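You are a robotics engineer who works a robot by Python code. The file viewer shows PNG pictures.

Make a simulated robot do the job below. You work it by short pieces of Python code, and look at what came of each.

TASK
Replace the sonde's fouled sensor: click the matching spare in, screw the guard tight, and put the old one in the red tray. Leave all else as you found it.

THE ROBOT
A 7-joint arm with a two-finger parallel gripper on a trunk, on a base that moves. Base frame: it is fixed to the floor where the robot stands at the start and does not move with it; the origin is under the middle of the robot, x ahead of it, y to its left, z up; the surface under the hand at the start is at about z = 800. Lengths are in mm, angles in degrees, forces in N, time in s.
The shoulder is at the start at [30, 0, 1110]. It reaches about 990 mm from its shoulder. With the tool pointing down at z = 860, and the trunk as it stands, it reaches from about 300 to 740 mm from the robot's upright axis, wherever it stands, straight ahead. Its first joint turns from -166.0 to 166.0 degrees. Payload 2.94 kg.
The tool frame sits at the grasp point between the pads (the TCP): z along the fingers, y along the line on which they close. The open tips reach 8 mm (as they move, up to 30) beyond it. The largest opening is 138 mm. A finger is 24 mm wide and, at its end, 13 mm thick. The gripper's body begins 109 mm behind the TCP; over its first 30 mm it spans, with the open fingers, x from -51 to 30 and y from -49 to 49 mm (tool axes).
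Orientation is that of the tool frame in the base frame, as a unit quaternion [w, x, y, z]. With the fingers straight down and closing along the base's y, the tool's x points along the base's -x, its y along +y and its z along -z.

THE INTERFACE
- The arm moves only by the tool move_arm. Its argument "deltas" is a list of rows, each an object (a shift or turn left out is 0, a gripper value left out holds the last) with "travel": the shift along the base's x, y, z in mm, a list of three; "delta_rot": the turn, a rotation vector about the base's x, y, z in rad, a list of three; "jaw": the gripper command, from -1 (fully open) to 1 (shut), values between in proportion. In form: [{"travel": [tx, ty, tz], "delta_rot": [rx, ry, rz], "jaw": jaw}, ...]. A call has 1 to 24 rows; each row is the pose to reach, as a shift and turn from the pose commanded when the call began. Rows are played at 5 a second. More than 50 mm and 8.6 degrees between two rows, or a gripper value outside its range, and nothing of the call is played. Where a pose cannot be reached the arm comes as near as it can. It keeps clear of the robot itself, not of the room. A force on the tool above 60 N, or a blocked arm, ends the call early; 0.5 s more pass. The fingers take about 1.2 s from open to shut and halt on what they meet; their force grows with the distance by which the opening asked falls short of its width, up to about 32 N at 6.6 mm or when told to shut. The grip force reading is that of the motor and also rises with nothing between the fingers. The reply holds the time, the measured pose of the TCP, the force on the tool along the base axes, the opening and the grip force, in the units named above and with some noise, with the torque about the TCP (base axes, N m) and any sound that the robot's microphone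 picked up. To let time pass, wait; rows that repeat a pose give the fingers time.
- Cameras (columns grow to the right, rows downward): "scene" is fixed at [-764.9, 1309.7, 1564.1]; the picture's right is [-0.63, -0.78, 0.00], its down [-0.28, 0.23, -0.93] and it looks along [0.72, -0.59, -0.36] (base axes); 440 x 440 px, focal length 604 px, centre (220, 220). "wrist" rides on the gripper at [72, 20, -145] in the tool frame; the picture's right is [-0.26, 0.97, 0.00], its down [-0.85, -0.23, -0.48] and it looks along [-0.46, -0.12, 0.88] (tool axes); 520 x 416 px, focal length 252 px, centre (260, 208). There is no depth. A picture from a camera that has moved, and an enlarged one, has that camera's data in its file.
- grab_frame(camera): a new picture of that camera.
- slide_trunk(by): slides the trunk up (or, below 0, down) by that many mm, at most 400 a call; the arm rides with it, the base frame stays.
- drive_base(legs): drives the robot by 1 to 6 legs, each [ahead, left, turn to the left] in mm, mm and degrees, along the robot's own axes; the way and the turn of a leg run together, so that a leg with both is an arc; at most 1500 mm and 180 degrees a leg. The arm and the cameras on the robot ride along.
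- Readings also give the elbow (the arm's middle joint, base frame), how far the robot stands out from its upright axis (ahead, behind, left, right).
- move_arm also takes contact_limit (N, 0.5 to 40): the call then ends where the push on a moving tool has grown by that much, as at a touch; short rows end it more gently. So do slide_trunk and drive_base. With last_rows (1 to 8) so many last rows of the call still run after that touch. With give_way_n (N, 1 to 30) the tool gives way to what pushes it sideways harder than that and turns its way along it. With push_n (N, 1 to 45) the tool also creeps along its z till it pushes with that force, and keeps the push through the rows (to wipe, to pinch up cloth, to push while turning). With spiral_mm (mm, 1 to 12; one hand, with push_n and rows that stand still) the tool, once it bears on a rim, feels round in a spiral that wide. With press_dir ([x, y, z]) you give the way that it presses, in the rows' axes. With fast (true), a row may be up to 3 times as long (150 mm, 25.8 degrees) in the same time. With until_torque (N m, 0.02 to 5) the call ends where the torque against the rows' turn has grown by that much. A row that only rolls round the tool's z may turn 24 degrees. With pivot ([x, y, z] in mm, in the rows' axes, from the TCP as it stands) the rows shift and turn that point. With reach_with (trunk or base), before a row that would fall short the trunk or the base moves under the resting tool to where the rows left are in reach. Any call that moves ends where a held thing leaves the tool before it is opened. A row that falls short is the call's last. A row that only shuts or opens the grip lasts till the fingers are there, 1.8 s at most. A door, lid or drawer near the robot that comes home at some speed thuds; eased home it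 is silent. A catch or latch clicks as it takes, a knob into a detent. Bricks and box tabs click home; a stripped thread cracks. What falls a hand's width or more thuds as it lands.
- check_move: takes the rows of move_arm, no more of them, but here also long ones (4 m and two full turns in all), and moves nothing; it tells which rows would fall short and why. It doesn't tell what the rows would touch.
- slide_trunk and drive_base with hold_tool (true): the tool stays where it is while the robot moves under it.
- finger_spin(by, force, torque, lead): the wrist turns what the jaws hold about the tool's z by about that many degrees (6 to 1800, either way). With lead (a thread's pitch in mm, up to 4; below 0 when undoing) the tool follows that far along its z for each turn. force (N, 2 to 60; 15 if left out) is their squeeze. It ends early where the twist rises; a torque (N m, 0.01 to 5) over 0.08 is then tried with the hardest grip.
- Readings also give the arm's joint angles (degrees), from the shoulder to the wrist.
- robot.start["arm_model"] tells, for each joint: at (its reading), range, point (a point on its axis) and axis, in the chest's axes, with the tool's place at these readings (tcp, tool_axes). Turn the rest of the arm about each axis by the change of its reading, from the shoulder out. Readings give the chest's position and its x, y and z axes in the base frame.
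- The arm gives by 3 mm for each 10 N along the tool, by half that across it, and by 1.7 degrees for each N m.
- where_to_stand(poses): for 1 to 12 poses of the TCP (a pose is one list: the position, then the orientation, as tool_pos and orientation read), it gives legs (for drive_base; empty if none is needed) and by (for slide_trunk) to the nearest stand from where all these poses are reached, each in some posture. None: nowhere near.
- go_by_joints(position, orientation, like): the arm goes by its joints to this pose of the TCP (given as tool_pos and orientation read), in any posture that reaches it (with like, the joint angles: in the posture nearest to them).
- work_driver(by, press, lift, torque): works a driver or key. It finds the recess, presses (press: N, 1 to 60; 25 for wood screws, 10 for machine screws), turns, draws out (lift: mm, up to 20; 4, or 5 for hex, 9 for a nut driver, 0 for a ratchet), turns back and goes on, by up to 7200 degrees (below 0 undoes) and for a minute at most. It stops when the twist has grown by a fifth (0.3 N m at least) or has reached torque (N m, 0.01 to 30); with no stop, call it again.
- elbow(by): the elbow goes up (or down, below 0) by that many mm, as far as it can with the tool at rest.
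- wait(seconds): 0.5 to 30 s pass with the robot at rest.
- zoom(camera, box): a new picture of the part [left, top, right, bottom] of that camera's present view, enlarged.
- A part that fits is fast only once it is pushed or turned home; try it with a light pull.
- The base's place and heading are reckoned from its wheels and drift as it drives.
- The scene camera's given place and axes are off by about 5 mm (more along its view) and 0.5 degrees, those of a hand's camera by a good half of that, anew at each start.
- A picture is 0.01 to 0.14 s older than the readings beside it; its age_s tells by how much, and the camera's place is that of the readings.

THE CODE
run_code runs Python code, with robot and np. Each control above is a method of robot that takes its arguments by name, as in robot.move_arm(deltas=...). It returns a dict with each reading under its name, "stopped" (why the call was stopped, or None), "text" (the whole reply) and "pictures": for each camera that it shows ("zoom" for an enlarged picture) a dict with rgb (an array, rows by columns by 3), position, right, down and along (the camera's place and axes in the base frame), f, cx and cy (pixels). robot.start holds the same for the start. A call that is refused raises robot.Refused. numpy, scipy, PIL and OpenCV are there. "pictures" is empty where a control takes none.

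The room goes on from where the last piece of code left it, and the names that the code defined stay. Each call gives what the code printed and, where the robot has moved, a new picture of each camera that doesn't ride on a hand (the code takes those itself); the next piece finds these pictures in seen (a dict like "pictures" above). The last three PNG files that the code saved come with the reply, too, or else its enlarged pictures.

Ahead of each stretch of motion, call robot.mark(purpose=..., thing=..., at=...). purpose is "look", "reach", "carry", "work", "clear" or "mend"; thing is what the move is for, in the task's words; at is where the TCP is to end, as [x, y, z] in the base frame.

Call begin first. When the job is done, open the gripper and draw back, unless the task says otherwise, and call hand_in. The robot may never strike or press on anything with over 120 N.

Request:
begin()

```text
The code runs in /workdir/runs/start0.
t: 0.0
tool_pos: [425.7, 136.8, 1160.3]
orientation: [0.001, 0.0, 1.0, 0.0]
force: [0.4, -0.2, -0.6]
ft_torque: [-0.01, 0.02, 0.0]
finger_gap: 138.0
grasp_force: 0.1
joint angles: [-47.9, 6.1, -31.5, 95.7, 3.3, 79.0, 15.9]
elbow: [88.3, 38.0, 1465.1]
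trunk travel left (down, up): [-330.0, 124.0]
robot x, y, heading: [0.7, -1.7, 0.1]
stands out: [476.0, 283.0, 283.0, 283.0]
chest position: [0.1, 0.5, 1110.1]
chest axes: [[1.0, 0.0, 0.0], [0.0, 1.0, 0.0], [0.0, 0.0, 1.0]]
at 0 s; pictures: scene
```

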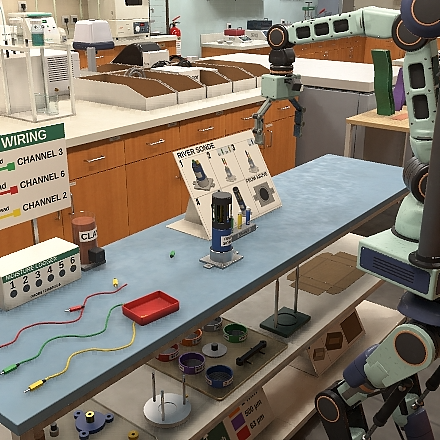

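```python
from PIL import Image
import json
print(robot.start.keys())
print(robot.start['arm_model'])
def save(p,name,scale=1):
    im=Image.fromarray(np.asarray(p['rgb']).astype(np.uint8))
    if scale!=1: im=im.resize((int(im.width*scale),int(im.height*scale)),Image.LANCZOS)
    im.save(name)
def info(p): return {k:v for k,v in p.items() if k!='rgb'}
r=robot.zoom(camera='scene',box=[170,125,290,245]); z1=r['pictures']['zoom']; print(info(z1),z1['rgb'].shape); save(z1,'z1.png',2)
r=robot.zoom(camera='scene',box=[185,185,275,275]); z2=r['pictures']['zoom']; save(z2,'z2.png',2)
r=robot.grab_frame(camera='wrist'); w0=r['pictures']['wrist']; print(info(w0)); save(w0,'w0.png',2)
```

```text
dict_keys(['stopped', 'text', 't', 'tool_pos', 'orientation', 'force', 'ft_torque', 'finger_gap', 'grasp_force', 'joint angles', 'elbow', 'trunk travel left (down, up)', 'robot x, y, heading', 'stands out', 'chest position', 'chest axes', 'pictures', 'arm_model'])
{'at': [-47.9, 6.15, -31.52, 95.69, 3.26, 79.03, 15.9], 'range': [[-164.0, 164.0], [-84.0, 118.0], [-147.0, 147.0], [2.0, 147.0], [-164.0, 164.0], [-115.0, 115.0], [-172.0, 172.0]], 'point': [[30.0, 0.0, -140.0], [30.0, 0.0, 0.0], [37.8, 8.6, 107.4], [88.6, 38.1, 354.8], [200.0, 71.9, 367.1], [424.7, 135.9, 322.0], [424.8, 136.0, 252.0]], 'axis': [[0.0, 0.0, -1.0], [-0.742, 0.6704, 0.0], [0.0718, 0.0794, 0.9943], [-0.284, 0.9572, -0.056], [0.9443, 0.2691, -0.1894], [-0.2741, 0.9617, -0.0002], [0.0009, 0.0001, -1.0]], 'slides': [False, False, False, False, False, False, False], 'tcp': [425.0, 136.0, 50.0], 'tool_axes': [[-1.0, -0.0001, -0.0009], [-0.0001, 1.0, 0.0001], [0.0009, 0.0001, -1.0]]}
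{'position': array([-764.9, 1309.7, 1564.1]), 'right': array([-0.6288, -0.7775,  0.    ]), 'down': array([-0.2831,  0.2289, -0.9314]), 'along': array([ 0.7242, -0.5857, -0.3641]), 'f': 2216.3, 'cx': 183.3, 'cy': 348.3, 'age_s': 0.1} (440, 440, 3)
{'position': array([ 352.8,  155. , 1305. ]), 'right': array([2.618e-01, 9.651e-01, 9.000e-04]), 'down': array([ 0.8479, -0.2305,  0.4776]), 'along': array([ 0.4611, -0.1241, -0.8786]), 'f': 251.8, 'cx': 260.0, 'cy': 208.0, 'age_s': 0.089}
at 0 s; pictures: z1.png, z2.png, w0.png
```

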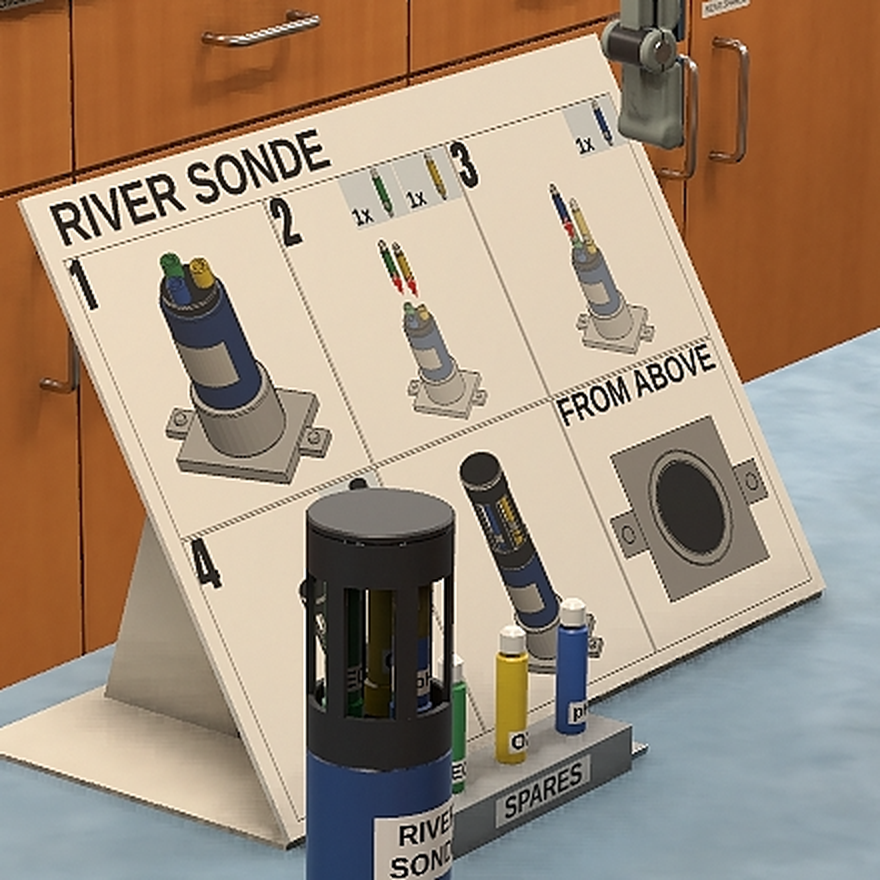

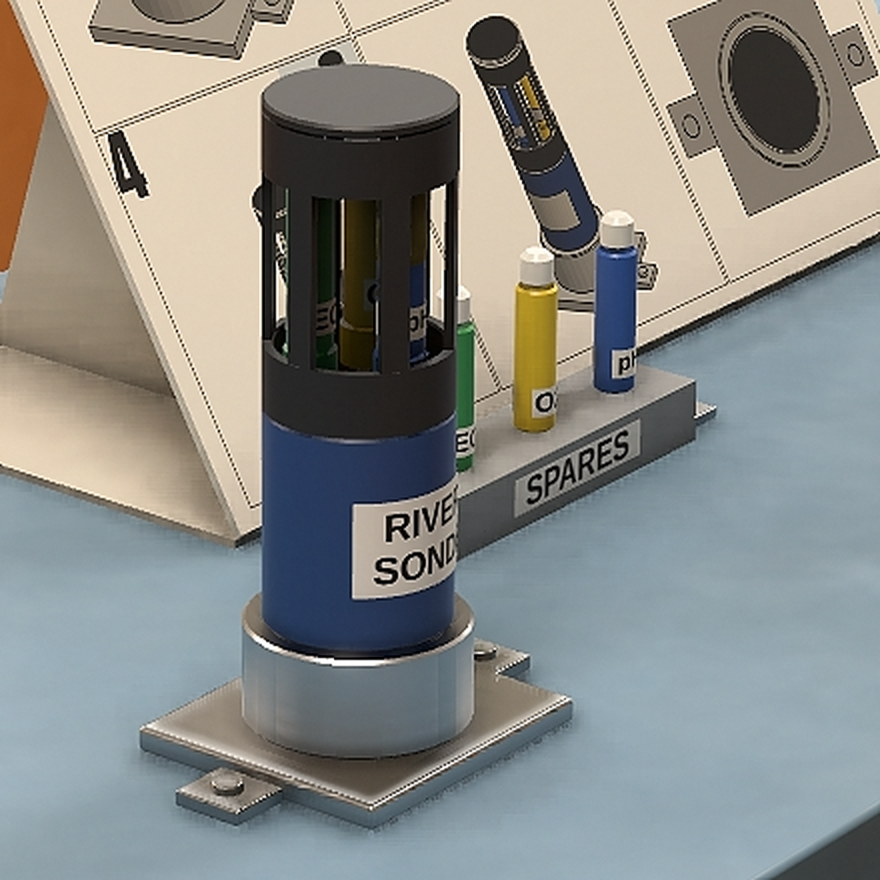

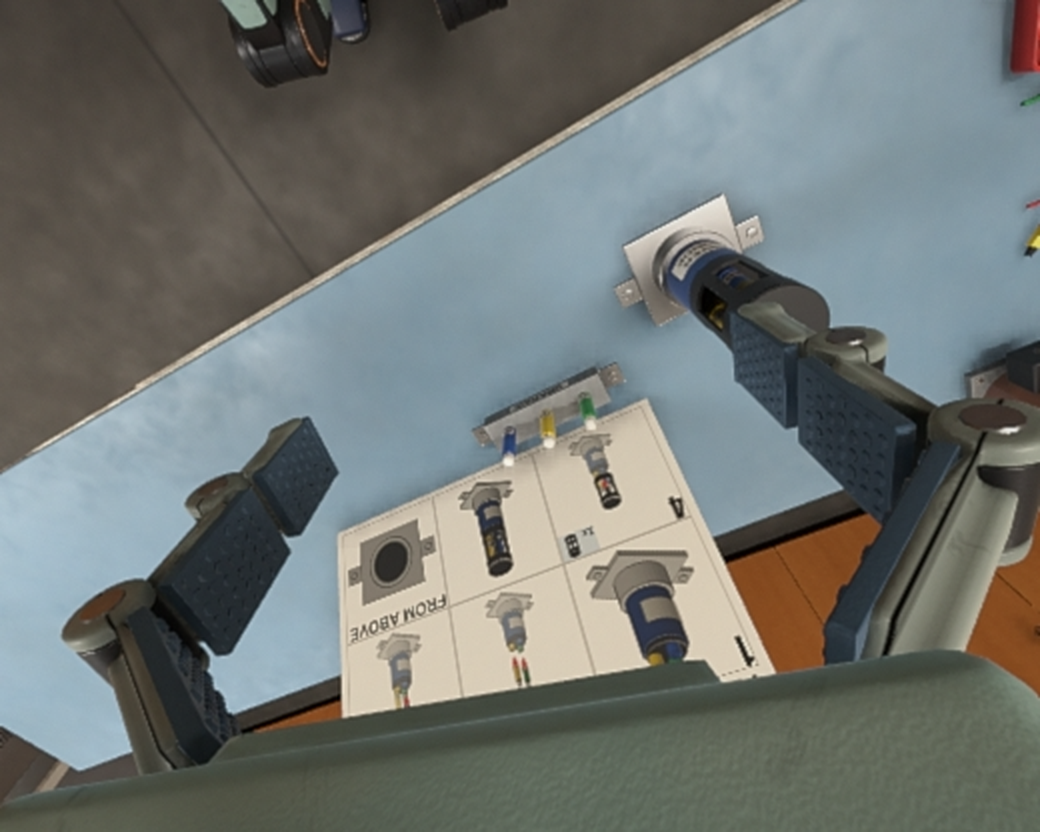

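```python
def zoom(cam,box,name,scale=2):
    r=robot.zoom(camera=cam,box=box); p=r['pictures']['zoom']; save(p,name,scale); return p
za=zoom('wrist',[295,85,425,189],'za.png')
zb=zoom('wrist',[225,165,325,245],'zb.png')
zc=zoom('scene',[205,188,255,238],'zc.png')
for p in (za,zb,zc): print(info(p),p['rgb'].shape)
```

```text
{'position': array([ 352.8,  155. , 1305. ]), 'right': array([2.618e-01, 9.651e-01, 9.000e-04]), 'down': array([ 0.8479, -0.2305,  0.4776]), 'along': array([ 0.4611, -0.1241, -0.8786]), 'f': 1007.4, 'cx': -140.0, 'cy': 492.0, 'age_s': 0.089} (416, 520, 3)
{'position': array([ 352.8,  155. , 1305. ]), 'right': array([2.618e-01, 9.651e-01, 9.000e-04]), 'down': array([ 0.8479, -0.2305,  0.4776]), 'along': array([ 0.4611, -0.1241, -0.8786]), 'f': 1309.6, 'cx': 182.0, 'cy': 223.6, 'age_s': 0.089} (416, 520, 3)
{'position': array([-764.9, 1309.7, 1564.1]), 'right': array([-0.6288, -0.7775,  0.    ]), 'down': array([-0.2831,  0.2289, -0.9314]), 'along': array([ 0.7242, -0.5857, -0.3641]), 'f': 5319.1, 'cx': 132.0, 'cy': 281.6, 'age_s': 0.1} (440, 440, 3)
at 0 s; pictures: za.png, zb.png, zc.png
```

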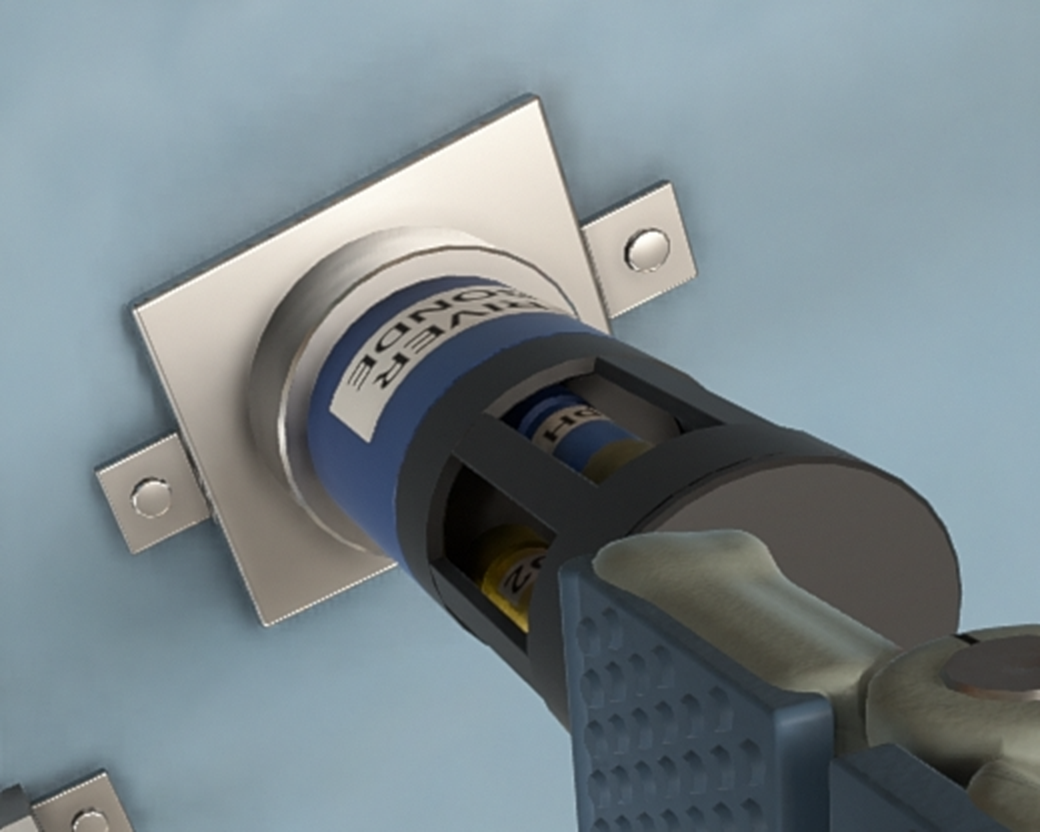

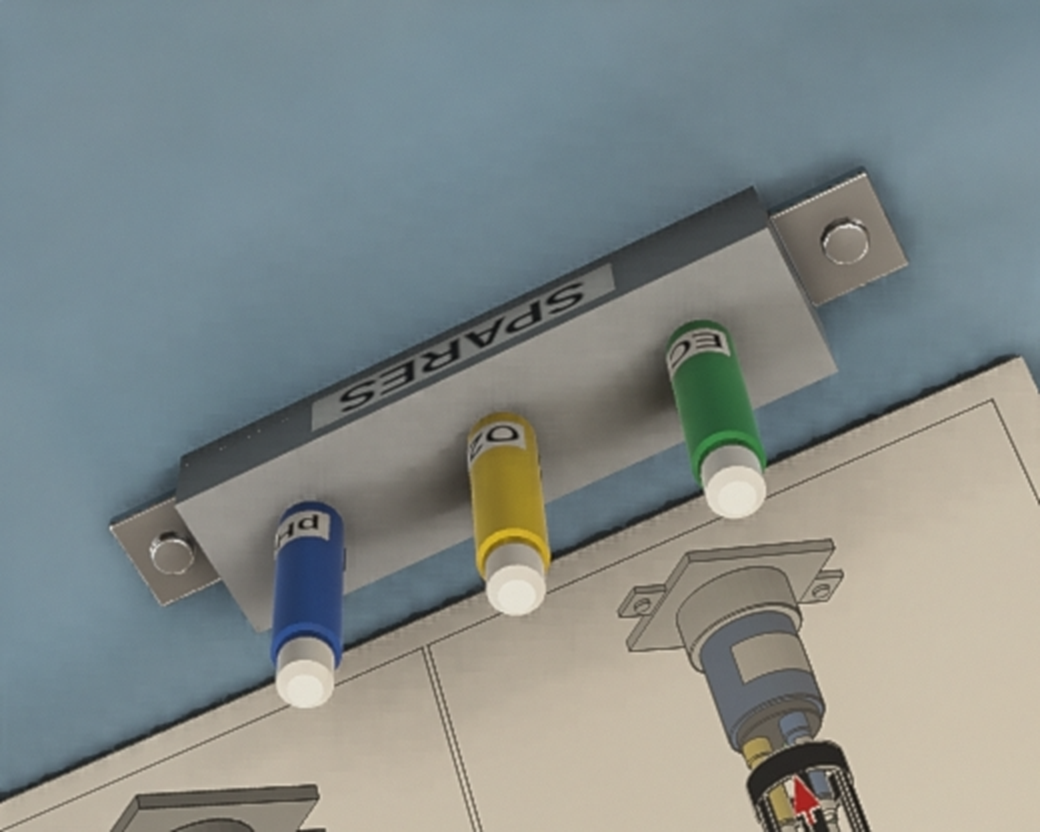

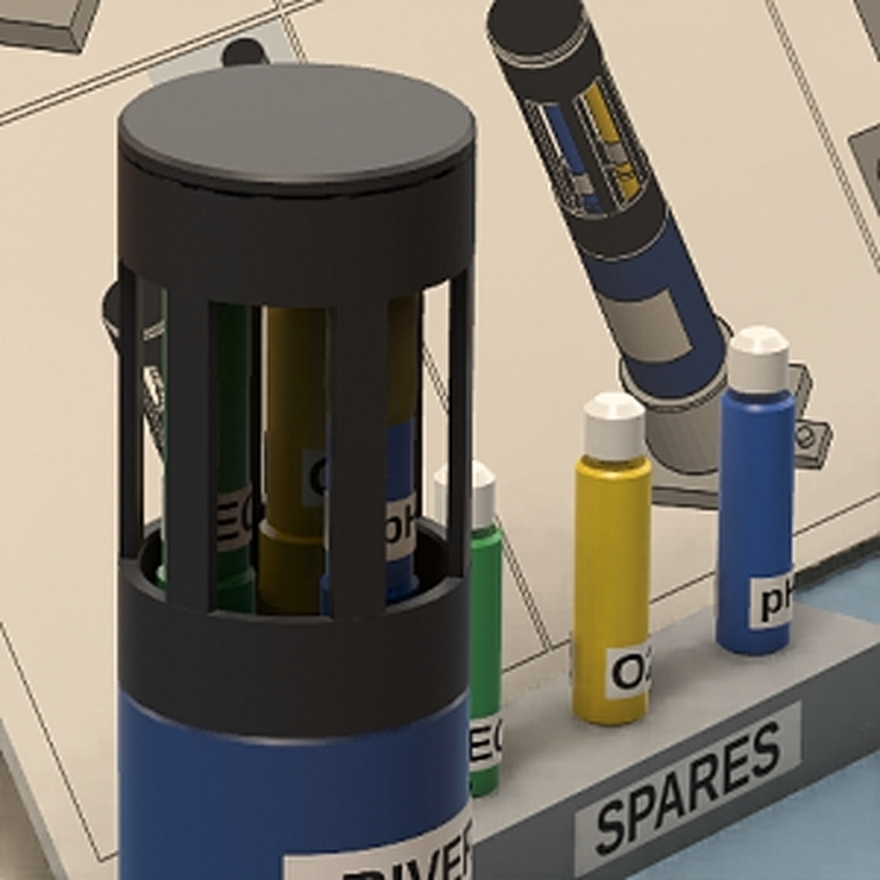

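```python
zd=zoom('wrist',[220,200,370,320],'zd.png')
im=Image.open('zd.png').rotate(180); im.save('zd.png')
ze=zoom('scene',[175,130,265,200],'ze.png')
zf=zoom('scene',[100,235,210,345],'zf.png')
```

```text
at 0 s; pictures: zd.png, ze.png, zf.png
```

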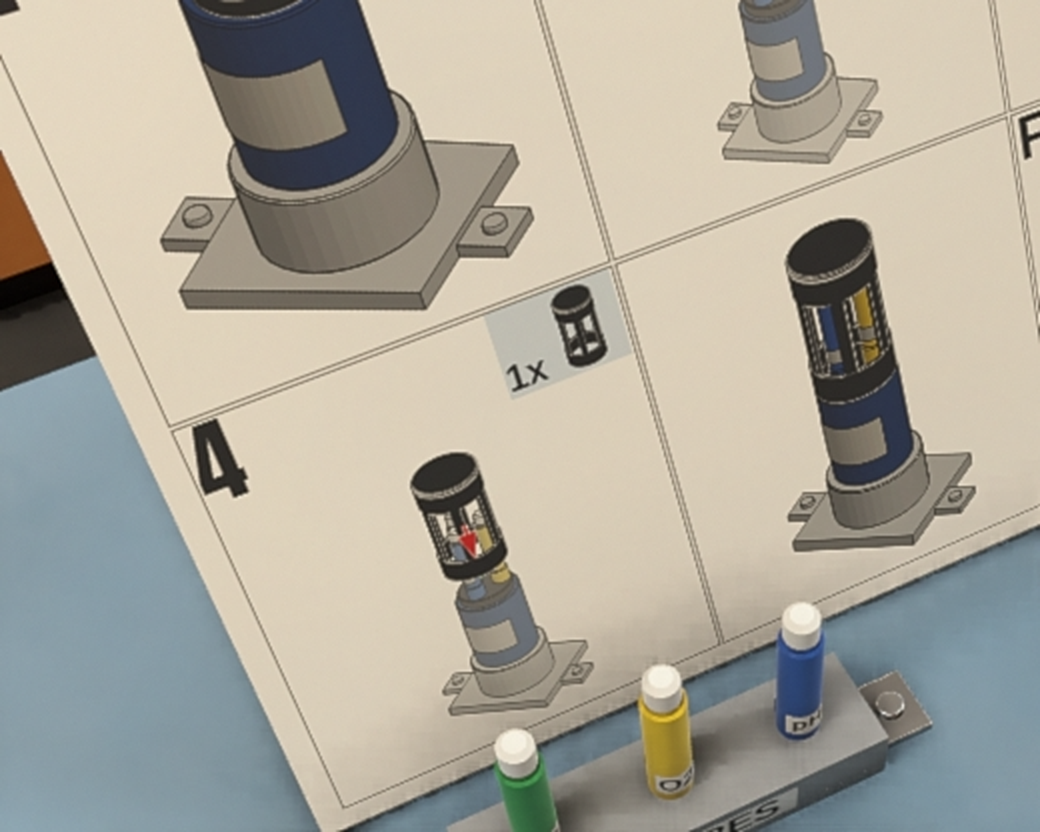

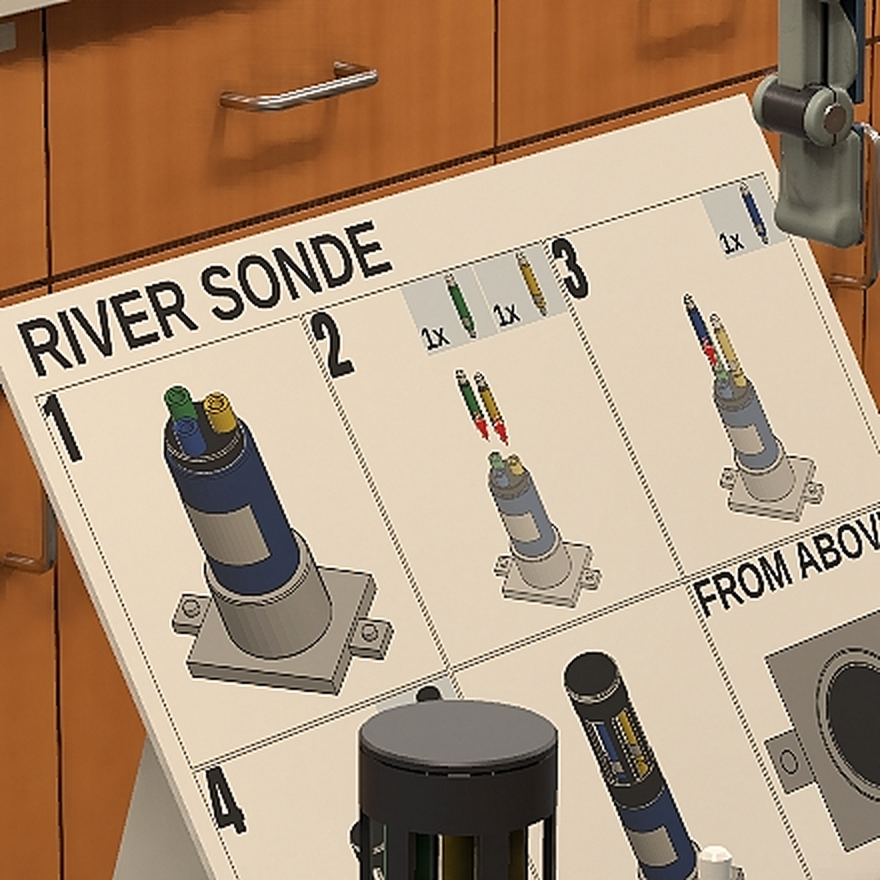

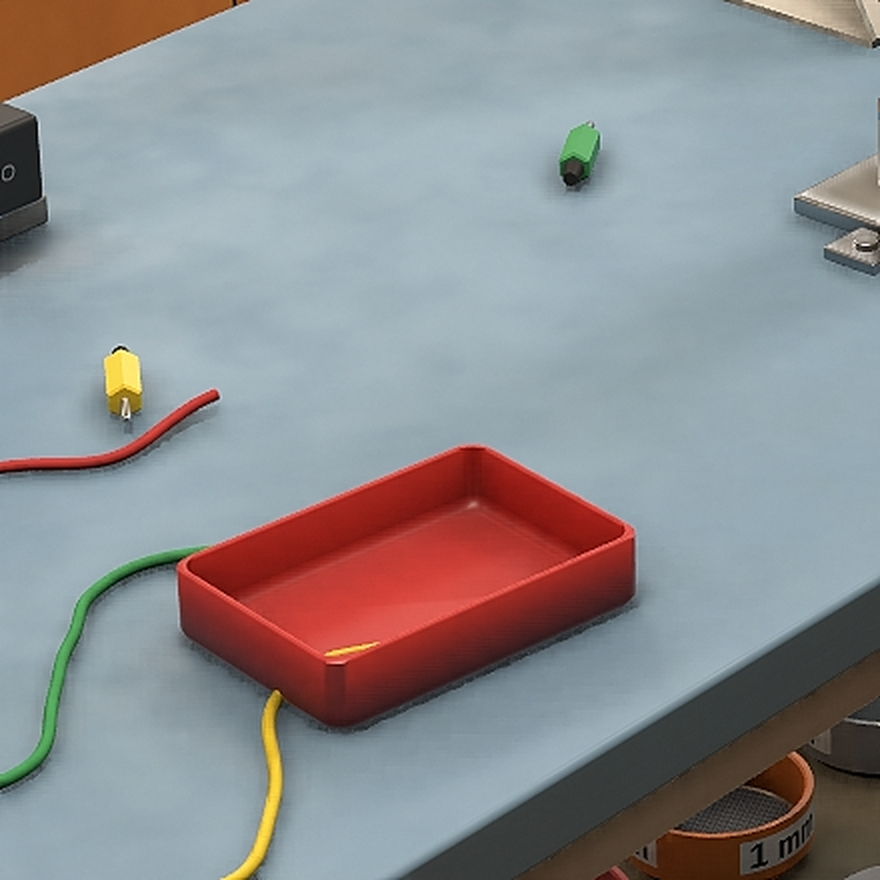

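```python
np.set_printoptions(precision=2,suppress=True,linewidth=160)
def ray(p,u,v,s=2):
    u=u/s; v=v/s
    d=np.array(p['along'])+np.array(p['right'])*(u-p['cx'])/p['f']+np.array(p['down'])*(v-p['cy'])/p['f']
    return np.array(p['position'],float), d/np.linalg.norm(d)
def tri(*rays):
    A=np.zeros((3,3)); b=np.zeros(3)
    for o,d in rays:
        M=np.eye(3)-np.outer(d,d); A+=M; b+=M@o
    x=np.linalg.solve(A,b)
    return x,[round(float(np.linalg.norm(np.cross(x-o,d))),2) for o,d in rays]
def atz(r,z):
    o,d=r; return o+d*(z-o[2])/d[2]
def proj(p,X,s=2):
    v=np.array(X,float)-p['position']; z=v@p['along']
    return np.stack([(p['cx']+p['f']*(v@p['right'])/z)*s,(p['cy']+p['f']*(v@p['down'])/z)*s],-1)
print('bolt+',tri(ray(za,647,249),ray(z2,227,780)))
print('bolt-',tri(ray(za,152,497),ray(z2,484,648)))
print('c1',tri(ray(za,537,97),ray(z2,372,808)))
print('c2',tri(ray(za,134,309),ray(z2,572,702)))
print('blue',tri(ray(zb,305,688),ray(zc,759,331)))
print('yel',tri(ray(zb,516,594),ray(zc,614,397)))
print('grn',tri(ray(zb,736,497),ray(zc,465,464)))
print('guard top',tri(ray(za,790,610),ray(zc,297,121)))
for uv in [(178,565),(472,445),(636,528),(335,662)]: print('tray',atz(ray(zf,*uv),828))
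for uv in [(182,635),(636,600),(337,728),(578,180),(123,400),(215,398),(880,578),(410,878)]: print('tbl',atz(ray(zf,*uv),800))
```

```text
bolt+ (array([481.13, 345.34, 809.66]), [0.24, 0.24])
bolt- (array([508.42, 223.9 , 808.5 ]), [0.47, 0.47])
c1 (array([441.21, 323.05, 808.89]), [0.0, 0.0])
c2 (array([463.04, 227.24, 807.36]), [0.48, 0.48])
blue (array([621.07,  70.77, 884.69]), [0.22, 0.22])
yel (array([610.99, 114.94, 884.88]), [0.19, 0.19])
grn (array([600.87, 159.  , 885.35]), [0.25, 0.25])
guard top (array([ 489.39,  287.97, 1007.69]), [0.47, 0.47])
tray [401.17 675.25 828.  ]
tray [409.59 561.83 828.  ]
tray [331.76 552.49 828.  ]
tray [321.52 668.75 828.  ]
tbl [406.57 672.55 800.  ]
tbl [335.67 550.55 800.  ]
tbl [329.69 664.46 800.  ]
tbl [604.9  385.87 800.  ]
tbl [556.05 607.73 800.  ]
tbl [537.64 582.63 800.  ]
tbl [298.37 482.37 800.  ]
tbl [247.75 691.6  800.  ]
at 0 s; pictures: none, as the robot has not moved
```

```python
import cv2
from scipy.optimize import least_squares
def circ(c,r,n=90):
    t=np.linspace(0,2*np.pi,n); return np.stack([c[0]+r*np.cos(t),c[1]+r*np.sin(t),c[2]+0*t],1)
def overlay(p,curves,name,s=2,gamma=1.0):
    a=np.asarray(p['rgb']).astype(np.float32)/255
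    im=cv2.resize((a**gamma*255).astype(np.uint8),None,fx=s,fy=s,interpolation=cv2.INTER_CUBIC).copy()
    for C in curves:
        uv=proj(p,np.atleast_2d(C),s)-0.5
        for q in uv: cv2.circle(im,(int(round(q[0])),int(round(q[1]))),1 if len(uv)>1 else 3,(255,0,255),-1)
    Image.fromarray(im).save(name)
def fitcirc(obs,x0,r=None,z=None):
    def f(x):
        zz=x[2] if z is None else z; rr=x[3] if r is None else r
        res=[]
        for p,pts in obs:
            for uv in pts:
                q=atz(ray(p,*uv),zz); res.append(np.hypot(q[0]-x[0],q[1]-x[1])-rr)
        return res
    o=least_squares(f,x0); return o.x,np.std(o.fun)
wa=[(640,530),(700,484),(760,462),(820,457),(880,472),(930,510),(958,570),(956,625)]
sc=[(119,122),(476,122),(297,64),(297,183),(170,82),(420,79),(170,164),(420,167)]
print(fitcirc([(za,wa),(zc,sc)],[490,287,1007,29]))
cs=[circ([494.8,284.6,z],r) for z,r in [(1005,29),(910,29),(838,36),(808,36)]]
overlay(za,cs,'o1.png'); overlay(z2,cs,'o2.png')
```

```text
(array([ 494.44,  284.2 , 1005.6 ,   29.15]), np.float64(0.2554573229778337))
at 0 s; pictures: o1.png, o2.png
```

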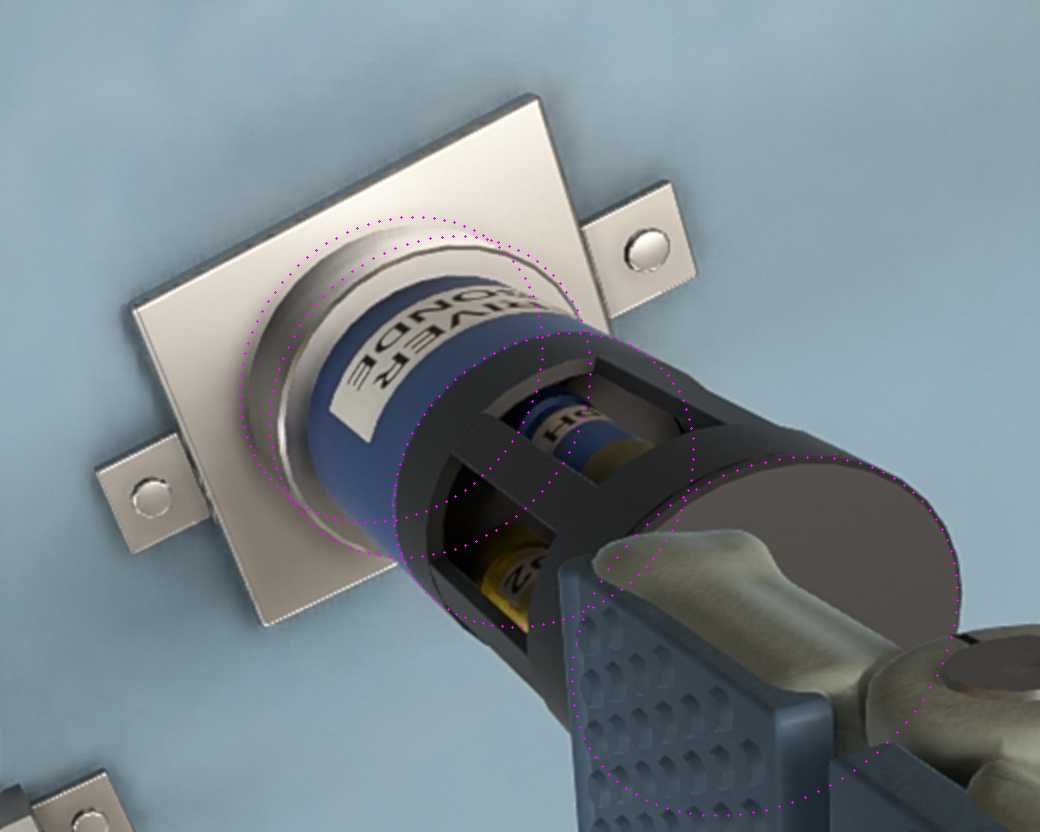

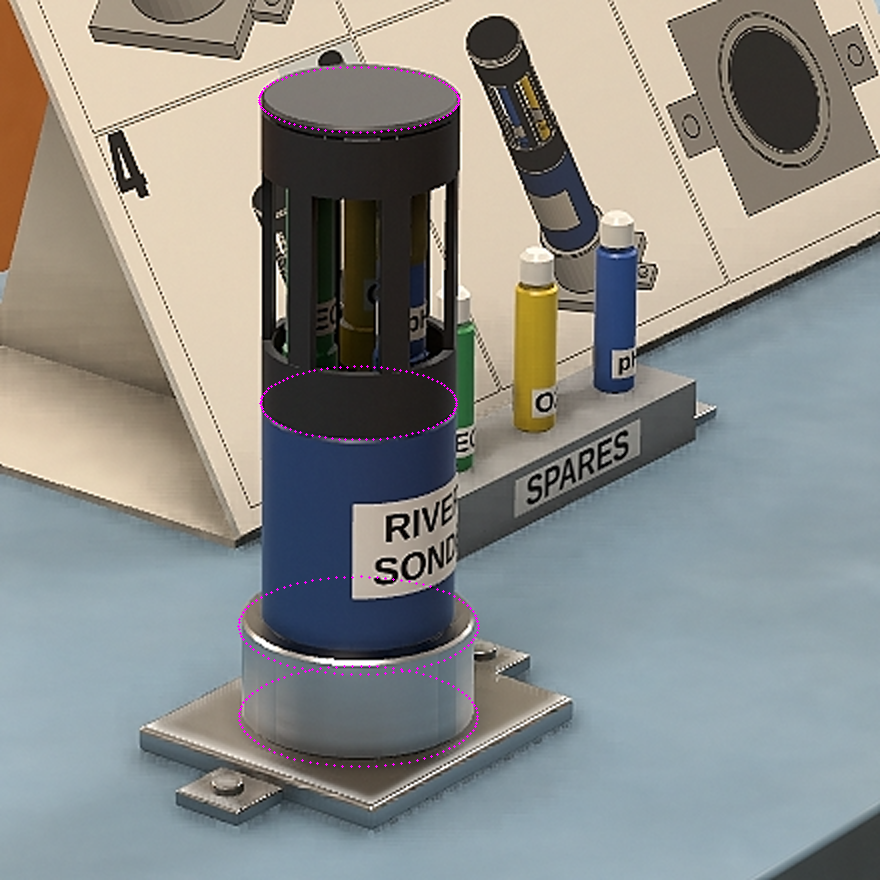

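```python
zg=zoom('scene',[235,55,330,150],'zg.png')
from scipy.spatial.transform import Rotation as Rot
def Rq(q): return Rot.from_quat([q[1],q[2],q[3],q[0]])
R0=Rot.from_matrix(np.diag([-1.,1,-1]))
def Ryaw(a): return Rot.from_euler('z',a,degrees=True)*R0
for yaw in (0,-60,-120,-150):
    r=robot.check_move(deltas=[{'travel':[69,148,-160],'delta_rot':[0,0,np.radians(yaw)]}]); print(yaw,r['text'])
```

```text
0 every row is in reach
-60 every row is in reach
-120 every row is in reach
-150 every row is in reach
at 0 s; pictures: scene, zg.png
```

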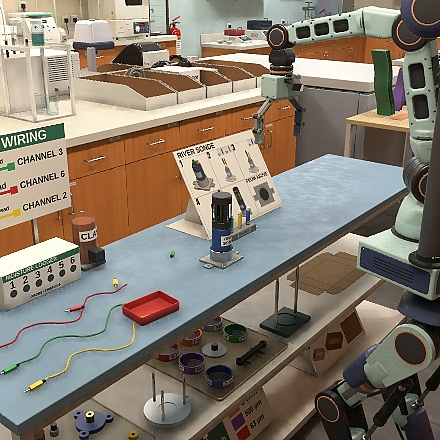

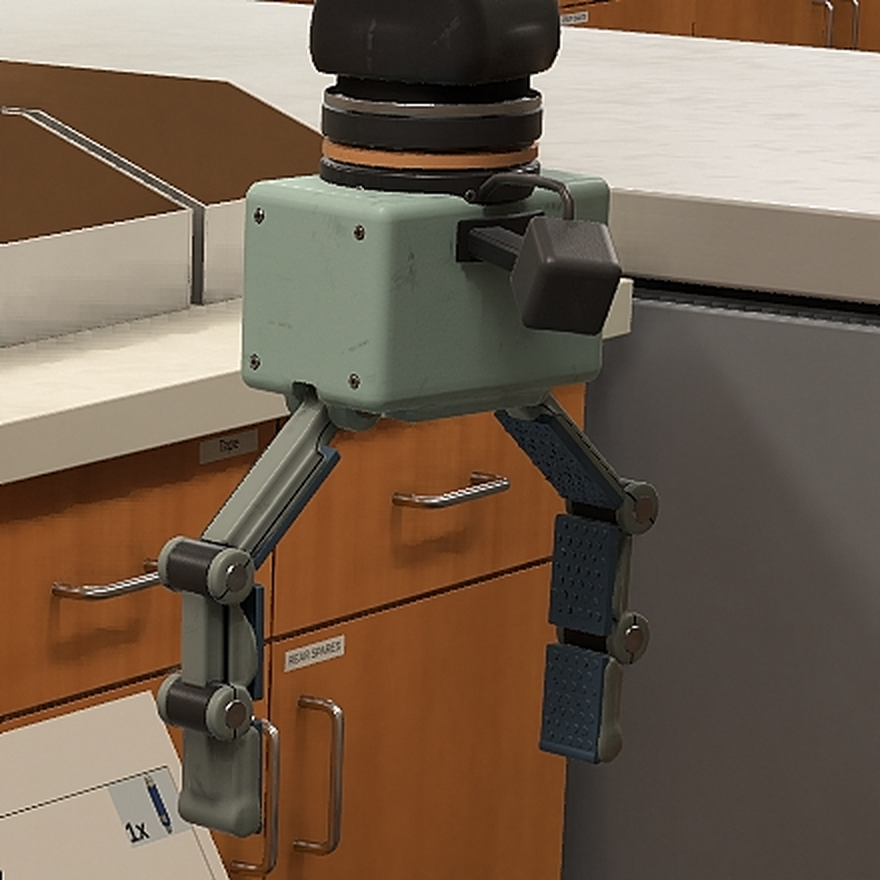

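```python
from scipy.interpolate import CubicSpline
class S: pass
S.pos=np.array([425.,136,1160]); S.R=R0; S.gap=138; S.last=robot.start
def jaw(g): return float(np.clip(1-g/69.,-1,1))
def yaw_of(R):
    return (R*R0.inv()).as_euler('zyx',degrees=True)
def show(r):
    S.last=r
    print('t',r['t'],'pos',r['tool_pos'],'ypr',yaw_of(Rq(r['orientation'])),'F',r['force'],'T',r['ft_torque'],'gap',r['finger_gap'],'gf',r['grasp_force'],'stopped',r['stopped'])
    known=('t:','tool_pos','orientation','force:','ft_torque','finger_gap','grasp_force','elbow','trunk','robot x','stands','chest')
    print('\n'.join(l for l in r['text'].split('\n') if not l.startswith(known)))
def bez(P,t):
    P=[np.array(p,float) for p in P]
    while len(P)>1: P=[a*(1-t)+b*t for a,b in zip(P[:-1],P[1:])]
    return P[0]
def plan(to,R=None,gap=None,via=(),step=35,rstep=7,nmin=2,rspan=(0,1),gspan=(0,1)):
    R=S.R if R is None else R
    P=[S.pos]+list(via)+[to]
    ts=np.linspace(0,1,400); pts=np.array([bez(P,t) for t in ts]); L=np.r_[0,np.cumsum(np.linalg.norm(np.diff(pts,axis=0),axis=1))]
    rv=(R*S.R.inv()).as_rotvec()
    for n in range(nmin,200):
        u=np.arange(0,n+1)/n; s=0.5*u+0.5*(3*u**2-2*u**3)
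        pp=np.stack([np.interp(s*L[-1],L,pts[:,k]) for k in range(3)],1) if L[-1]>1e-6 else np.tile(pts[0],(n+1,1))
        sr=np.clip((s-rspan[0])/(rspan[1]-rspan[0]),0,1); sg=np.clip((s-gspan[0])/(gspan[1]-gspan[0]),0,1)
        if np.linalg.norm(np.diff(pp,axis=0),axis=1).max()<=step and np.degrees(np.linalg.norm(rv))*np.diff(sr).max()<=rstep: break
    rows=[]
    for i in range(1,n+1):
        row={'travel':[float(x) for x in pp[i]-S.pos],'delta_rot':[float(x) for x in rv*sr[i]]}
        if gap is not None: row['jaw']=jaw(S.gap+(gap-S.gap)*sg[i])
        rows.append(row)
    return rows
def go(to,R=None,gap=None,via=(),step=35,rstep=7,nmin=2,rspan=(0,1),gspan=(0,1),**kw):
    rows=plan(to,R,gap,via,step,rstep,nmin,rspan,gspan)
    assert len(rows)<=24,len(rows)
    r=robot.move_arm(deltas=rows,**kw); show(r)
    if r['stopped']: sync(r)
    else:
        S.pos=np.array(to,float); S.R=S.R if R is None else R
    if gap is not None: S.gap=gap
    return r
def sync(r): S.pos=np.array(r['tool_pos'],float); S.R=Rq(r['orientation'])
C=np.array([494.6,284.4])
robot.mark(purpose='reach',thing='guard',at=[494.6,284.4,1004])
r=go([C[0],C[1],1055],Ryaw(0),gap=90,via=[[C[0],C[1],1150]])
w1=robot.grab_frame(camera='wrist')['pictures']['wrist']; print(info(w1))
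overlay(w1,[circ([*C,1005.6],29.1),circ([*C,910],29)],'w1.png')
w1z=zoom('wrist',[130,90,390,298],'w1z.png')
```

```text
t 2.1 pos [494.2, 283.7, 1054.0] ypr [0.   0.   0.23] F [0.2, 0.4, 0.0] T [-0.02, 0.02, 0.01] gap 90.3 gf 0.1 stopped None
joint angles: [-47.8, 30.4, -24.4, 80.6, 12.9, 71.6, 22.5]
joints allow a turn about the tool's z of: [180.0, -210.0]
{'position': array([ 421.5,  303.1, 1198.9]), 'right': array([0.27, 0.96, 0.  ]), 'down': array([ 0.85, -0.23,  0.48]), 'along': array([ 0.46, -0.12, -0.88]), 'f': 251.8, 'cx': 260.0, 'cy': 208.0, 'age_s': 0.088}
at 2 s; pictures: scene, w1.png, w1z.png
```

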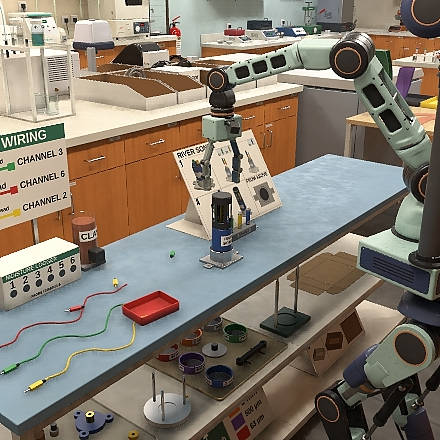

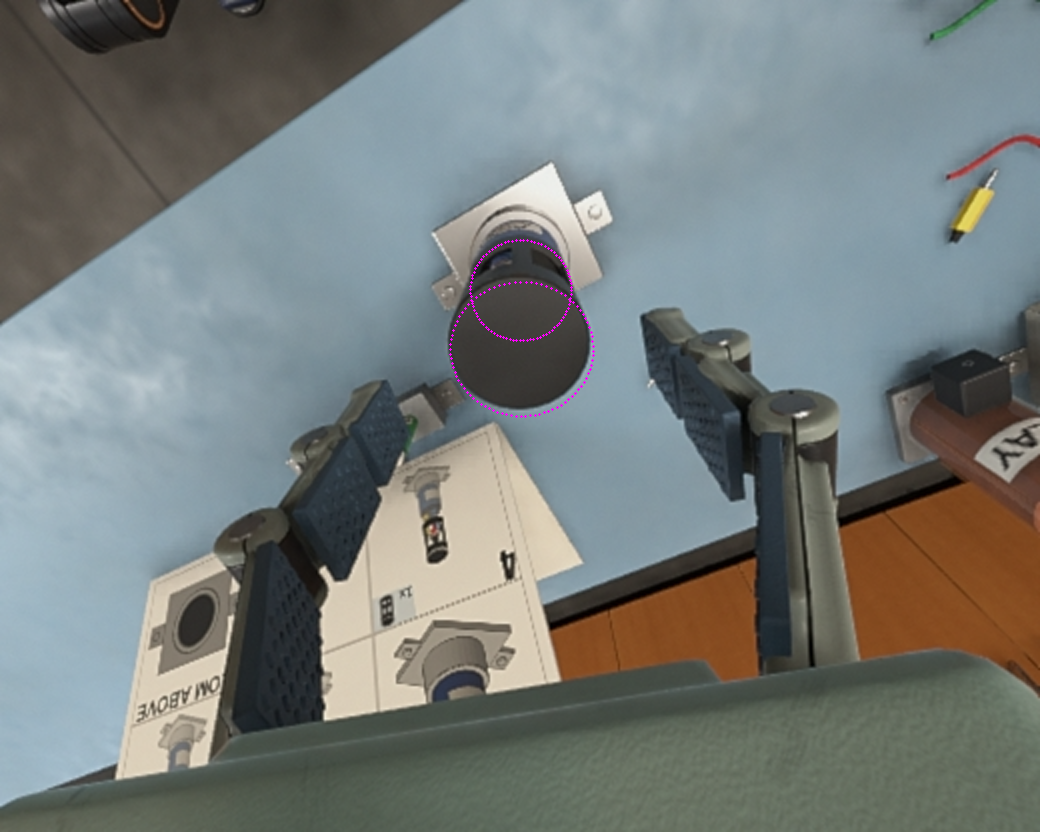

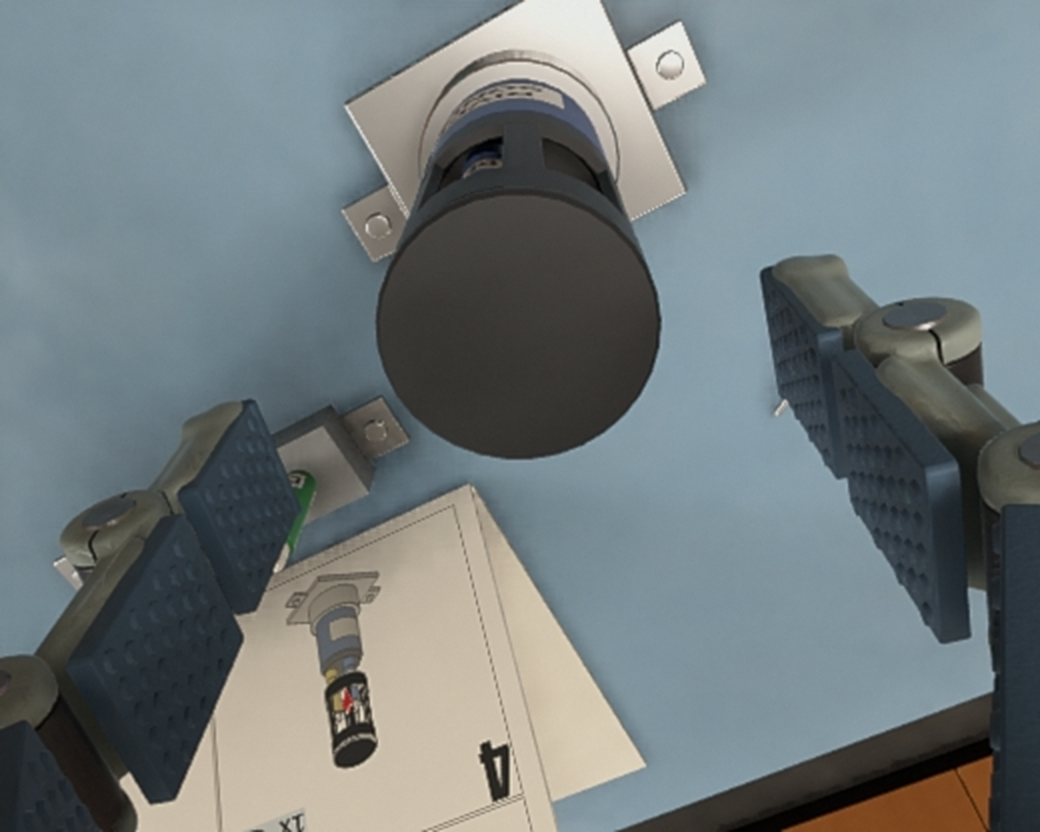

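```python
for i in range(3):
    r=robot.grab_frame(camera='wrist'); print(r.keys(), r['pictures']['wrist']['position'], repr(np.round(r['pictures']['wrist']['along'],4).tolist()))
print(r['text'])
f1=zoom('wrist',[305,140,405,220],'f1.png')
f2=zoom('wrist',[130,180,230,260],'f2.png')
g1=zoom('wrist',[180,78,350,214],'g1.png')
```

```text
dict_keys(['stopped', 'text', 'taken', 'pictures']) [ 421.5  303.1 1198.9] [0.4587, -0.1238, -0.8799]
dict_keys(['stopped', 'text', 'taken', 'pictures']) [ 421.5  303.1 1198.9] [0.4587, -0.1238, -0.8799]
dict_keys(['stopped', 'text', 'taken', 'pictures']) [ 421.5  303.1 1198.9] [0.4587, -0.1238, -0.8799]
taken
at 2 s; pictures: f1.png, f2.png, g1.png
```

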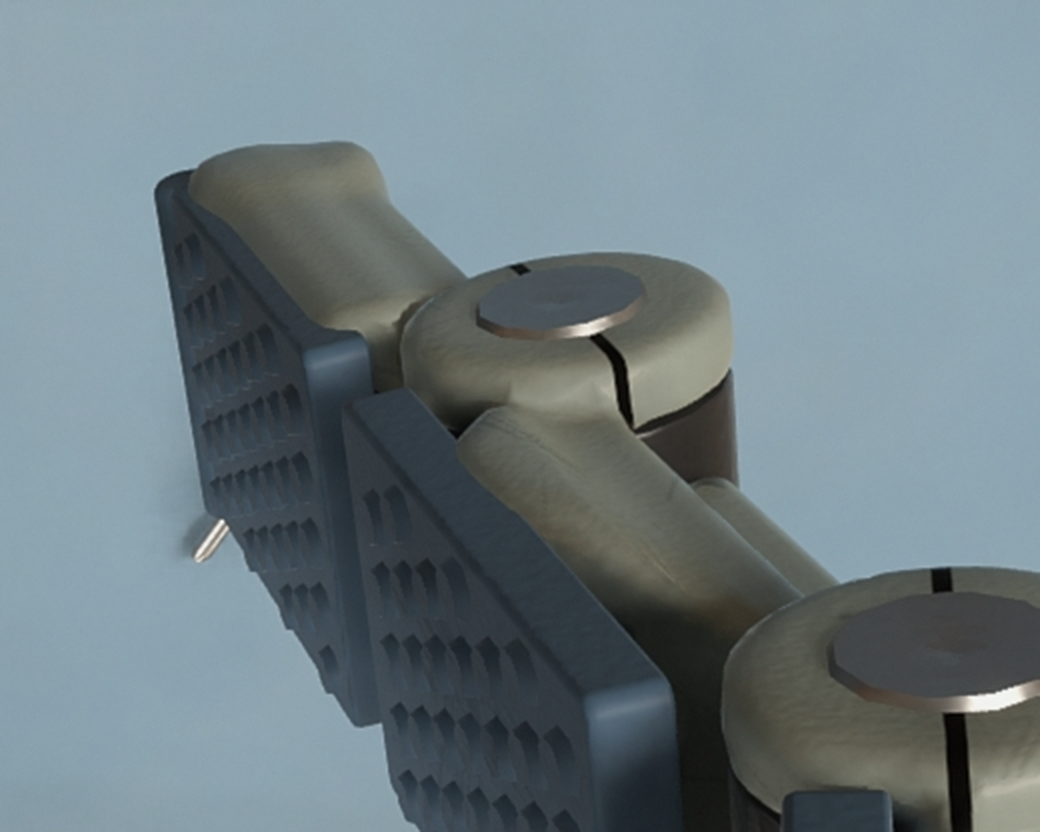

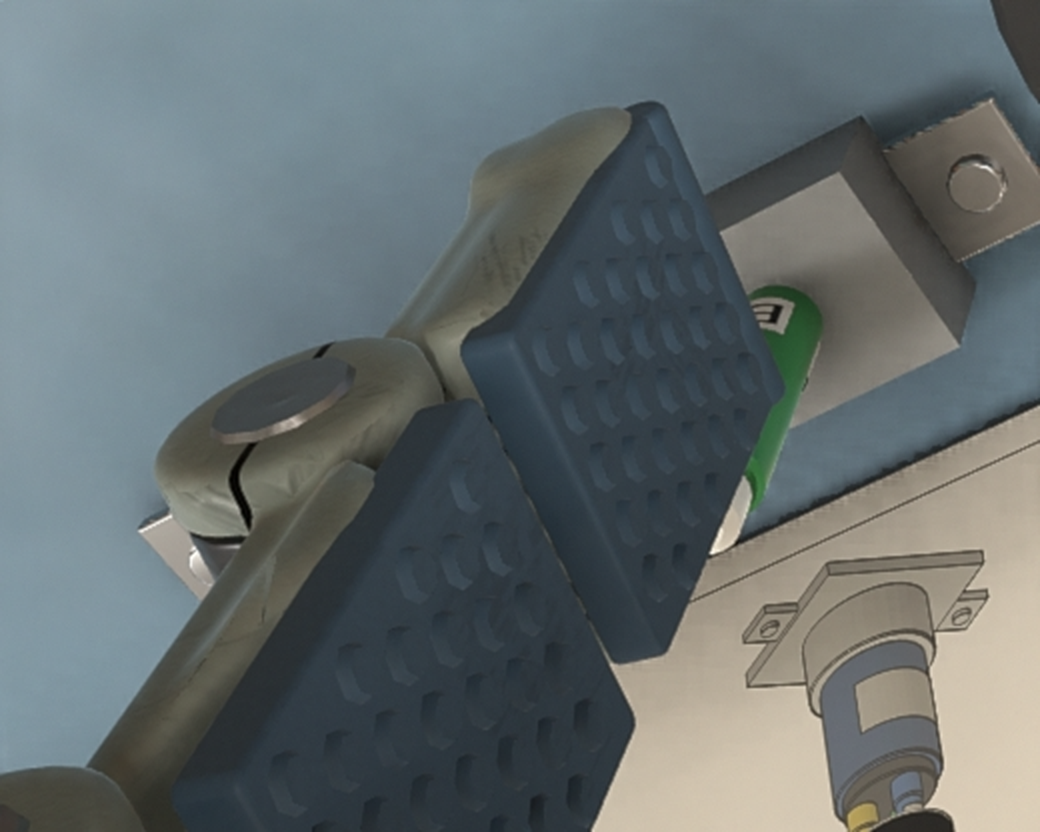

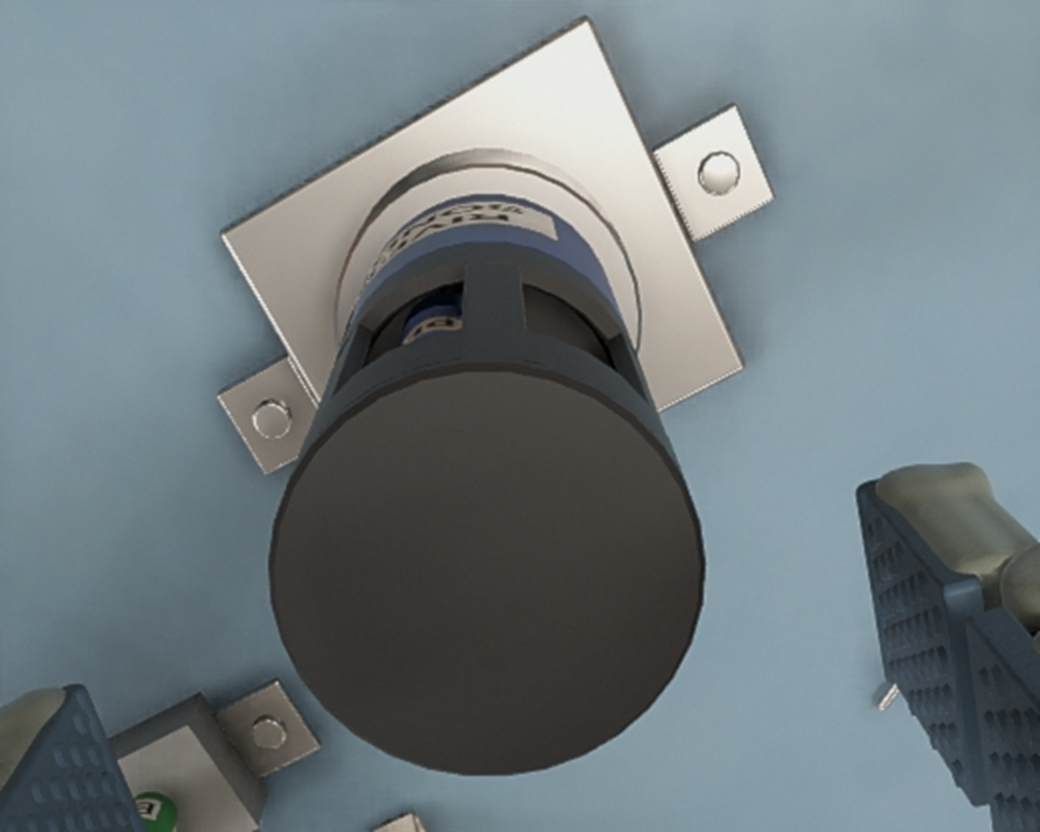

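```python
def tool_cam(p,r):
    R=Rq(r['orientation']).as_matrix(); t=np.array(r['tool_pos'])
    q=dict(p); q['position']=R.T@(p['position']-t)
    for k in ('right','down','along'): q[k]=R.T@p[k]
    return q
r1=S.last
t1=tool_cam(f1,r1); t2=tool_cam(f2,r1); print({k:np.round(t1[k],4).tolist() for k in ('position','right','down','along')})
t0=tool_cam(w0,robot.start); print({k:np.round(t0[k],4).tolist() for k in ('position','right','down','along')})
def aty(r,y): o,d=r; return o+d*(y-o[1])/d[1]
P1=[(154,185),(205,510),(305,350),(356,728)]; P2=[(663,102),(786,396),(515,332),(668,653)]
for dy in (0,1,-1,2):
  print(dy)
  for a,b in zip(P1,P2): print(aty(ray(t1,*a),45+dy),aty(ray(t2,*b),-45+dy))
gp=[(270,565),(705,565),(495,775),(495,363),(340,712),(640,712),(300,470),(680,470),(400,757),(590,750),(380,395),(600,390)]
print(fitcirc([(za,wa),(g1,gp)],[490,287,1007,29]))
print(fitcirc([(g1,gp)],[490,287,1007,29],r=29))
print(fitcirc([(g1,gp),(zc,sc)],[490,287,1007,29]))
print('bolt+',tri(ray(za,647,249),ray(g1,719,173)))
print('bolt-',tri(ray(za,152,497),ray(g1,271,419)))
print('c1',tri(ray(za,537,97),ray(g1,587,20)))
print('c2',tri(ray(za,134,309),ray(g1,222,236)))
print('rackbolt',tri(ray(zb,846,242),ray(g1,268,733)))
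```

```text
{'position': [72.7, 19.9794, -144.8212], 'right': [-0.265, 0.9643, 0.0014], 'down': [-0.8482, -0.2323, -0.476], 'along': [-0.4587, -0.1273, 0.8794]}
{'position': [72.6105, 18.2, -144.8455], 'right': [-0.2618, 0.9651, -0.0004], 'down': [-0.8489, -0.2305, -0.4759], 'along': [-0.4593, -0.1241, 0.8795]}
0
[13.1  45.   19.95] [ 14.23 -45.    18.15]
[-11.27  45.    21.25] [ -9.3  -45.    17.17]
[ 16.92  45.   -19.73] [ 15.4  -45.   -15.84]
[ -6.12  45.   -19.  ] [ -7.36 -45.   -16.31]
1
[10.72 46.   26.54] [ 15.13 -44.    15.64]
[-14.62  46.    27.88] [ -8.04 -44.    14.68]
[ 14.69  46.   -14.73] [ 16.28 -44.   -17.83]
[ -9.27  46.   -13.97] [ -6.13 -44.   -18.29]
-1
[15.48 44.   13.37] [ 13.33 -46.    20.66]
[-7.91 44.   14.61] [-10.56 -46.    19.66]
[ 19.15  44.   -24.73] [ 14.51 -46.   -13.86]
[ -2.97  44.   -24.03] [ -8.59 -46.   -14.33]
2
[ 8.34 47.   33.12] [ 16.03 -43.    13.13]
[-17.98  47.    34.52] [ -6.78 -43.    12.18]
[12.46 47.   -9.73] [ 17.16 -43.   -19.81]
[-12.42  47.    -8.94] [ -4.89 -43.   -20.27]
(array([ 491.21,  284.38, 1007.84,   27.86]), np.float64(0.8741287413479476))
(array([ 492.15,  284.17, 1003.15,   29.  ]), np.float64(0.28058791633301583))
(array([ 491.4 ,  285.1 , 1006.56,   28.74]), np.float64(0.7596333687832816))
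bolt+ (array([478.5 , 343.72, 814.52]), [1.25, 1.25])
bolt- (array([505.83, 223.91, 813.2 ]), [1.5, 1.5])
c1 (array([439.21, 321.58, 814.57]), [1.09, 1.09])
c2 (array([461.03, 227.11, 813.03]), [1.17, 1.17])
rackbolt (array([589.69, 193.73, 811.42]), [1.61, 1.61])
at 2 s; pictures: none, as the robot has not moved
```

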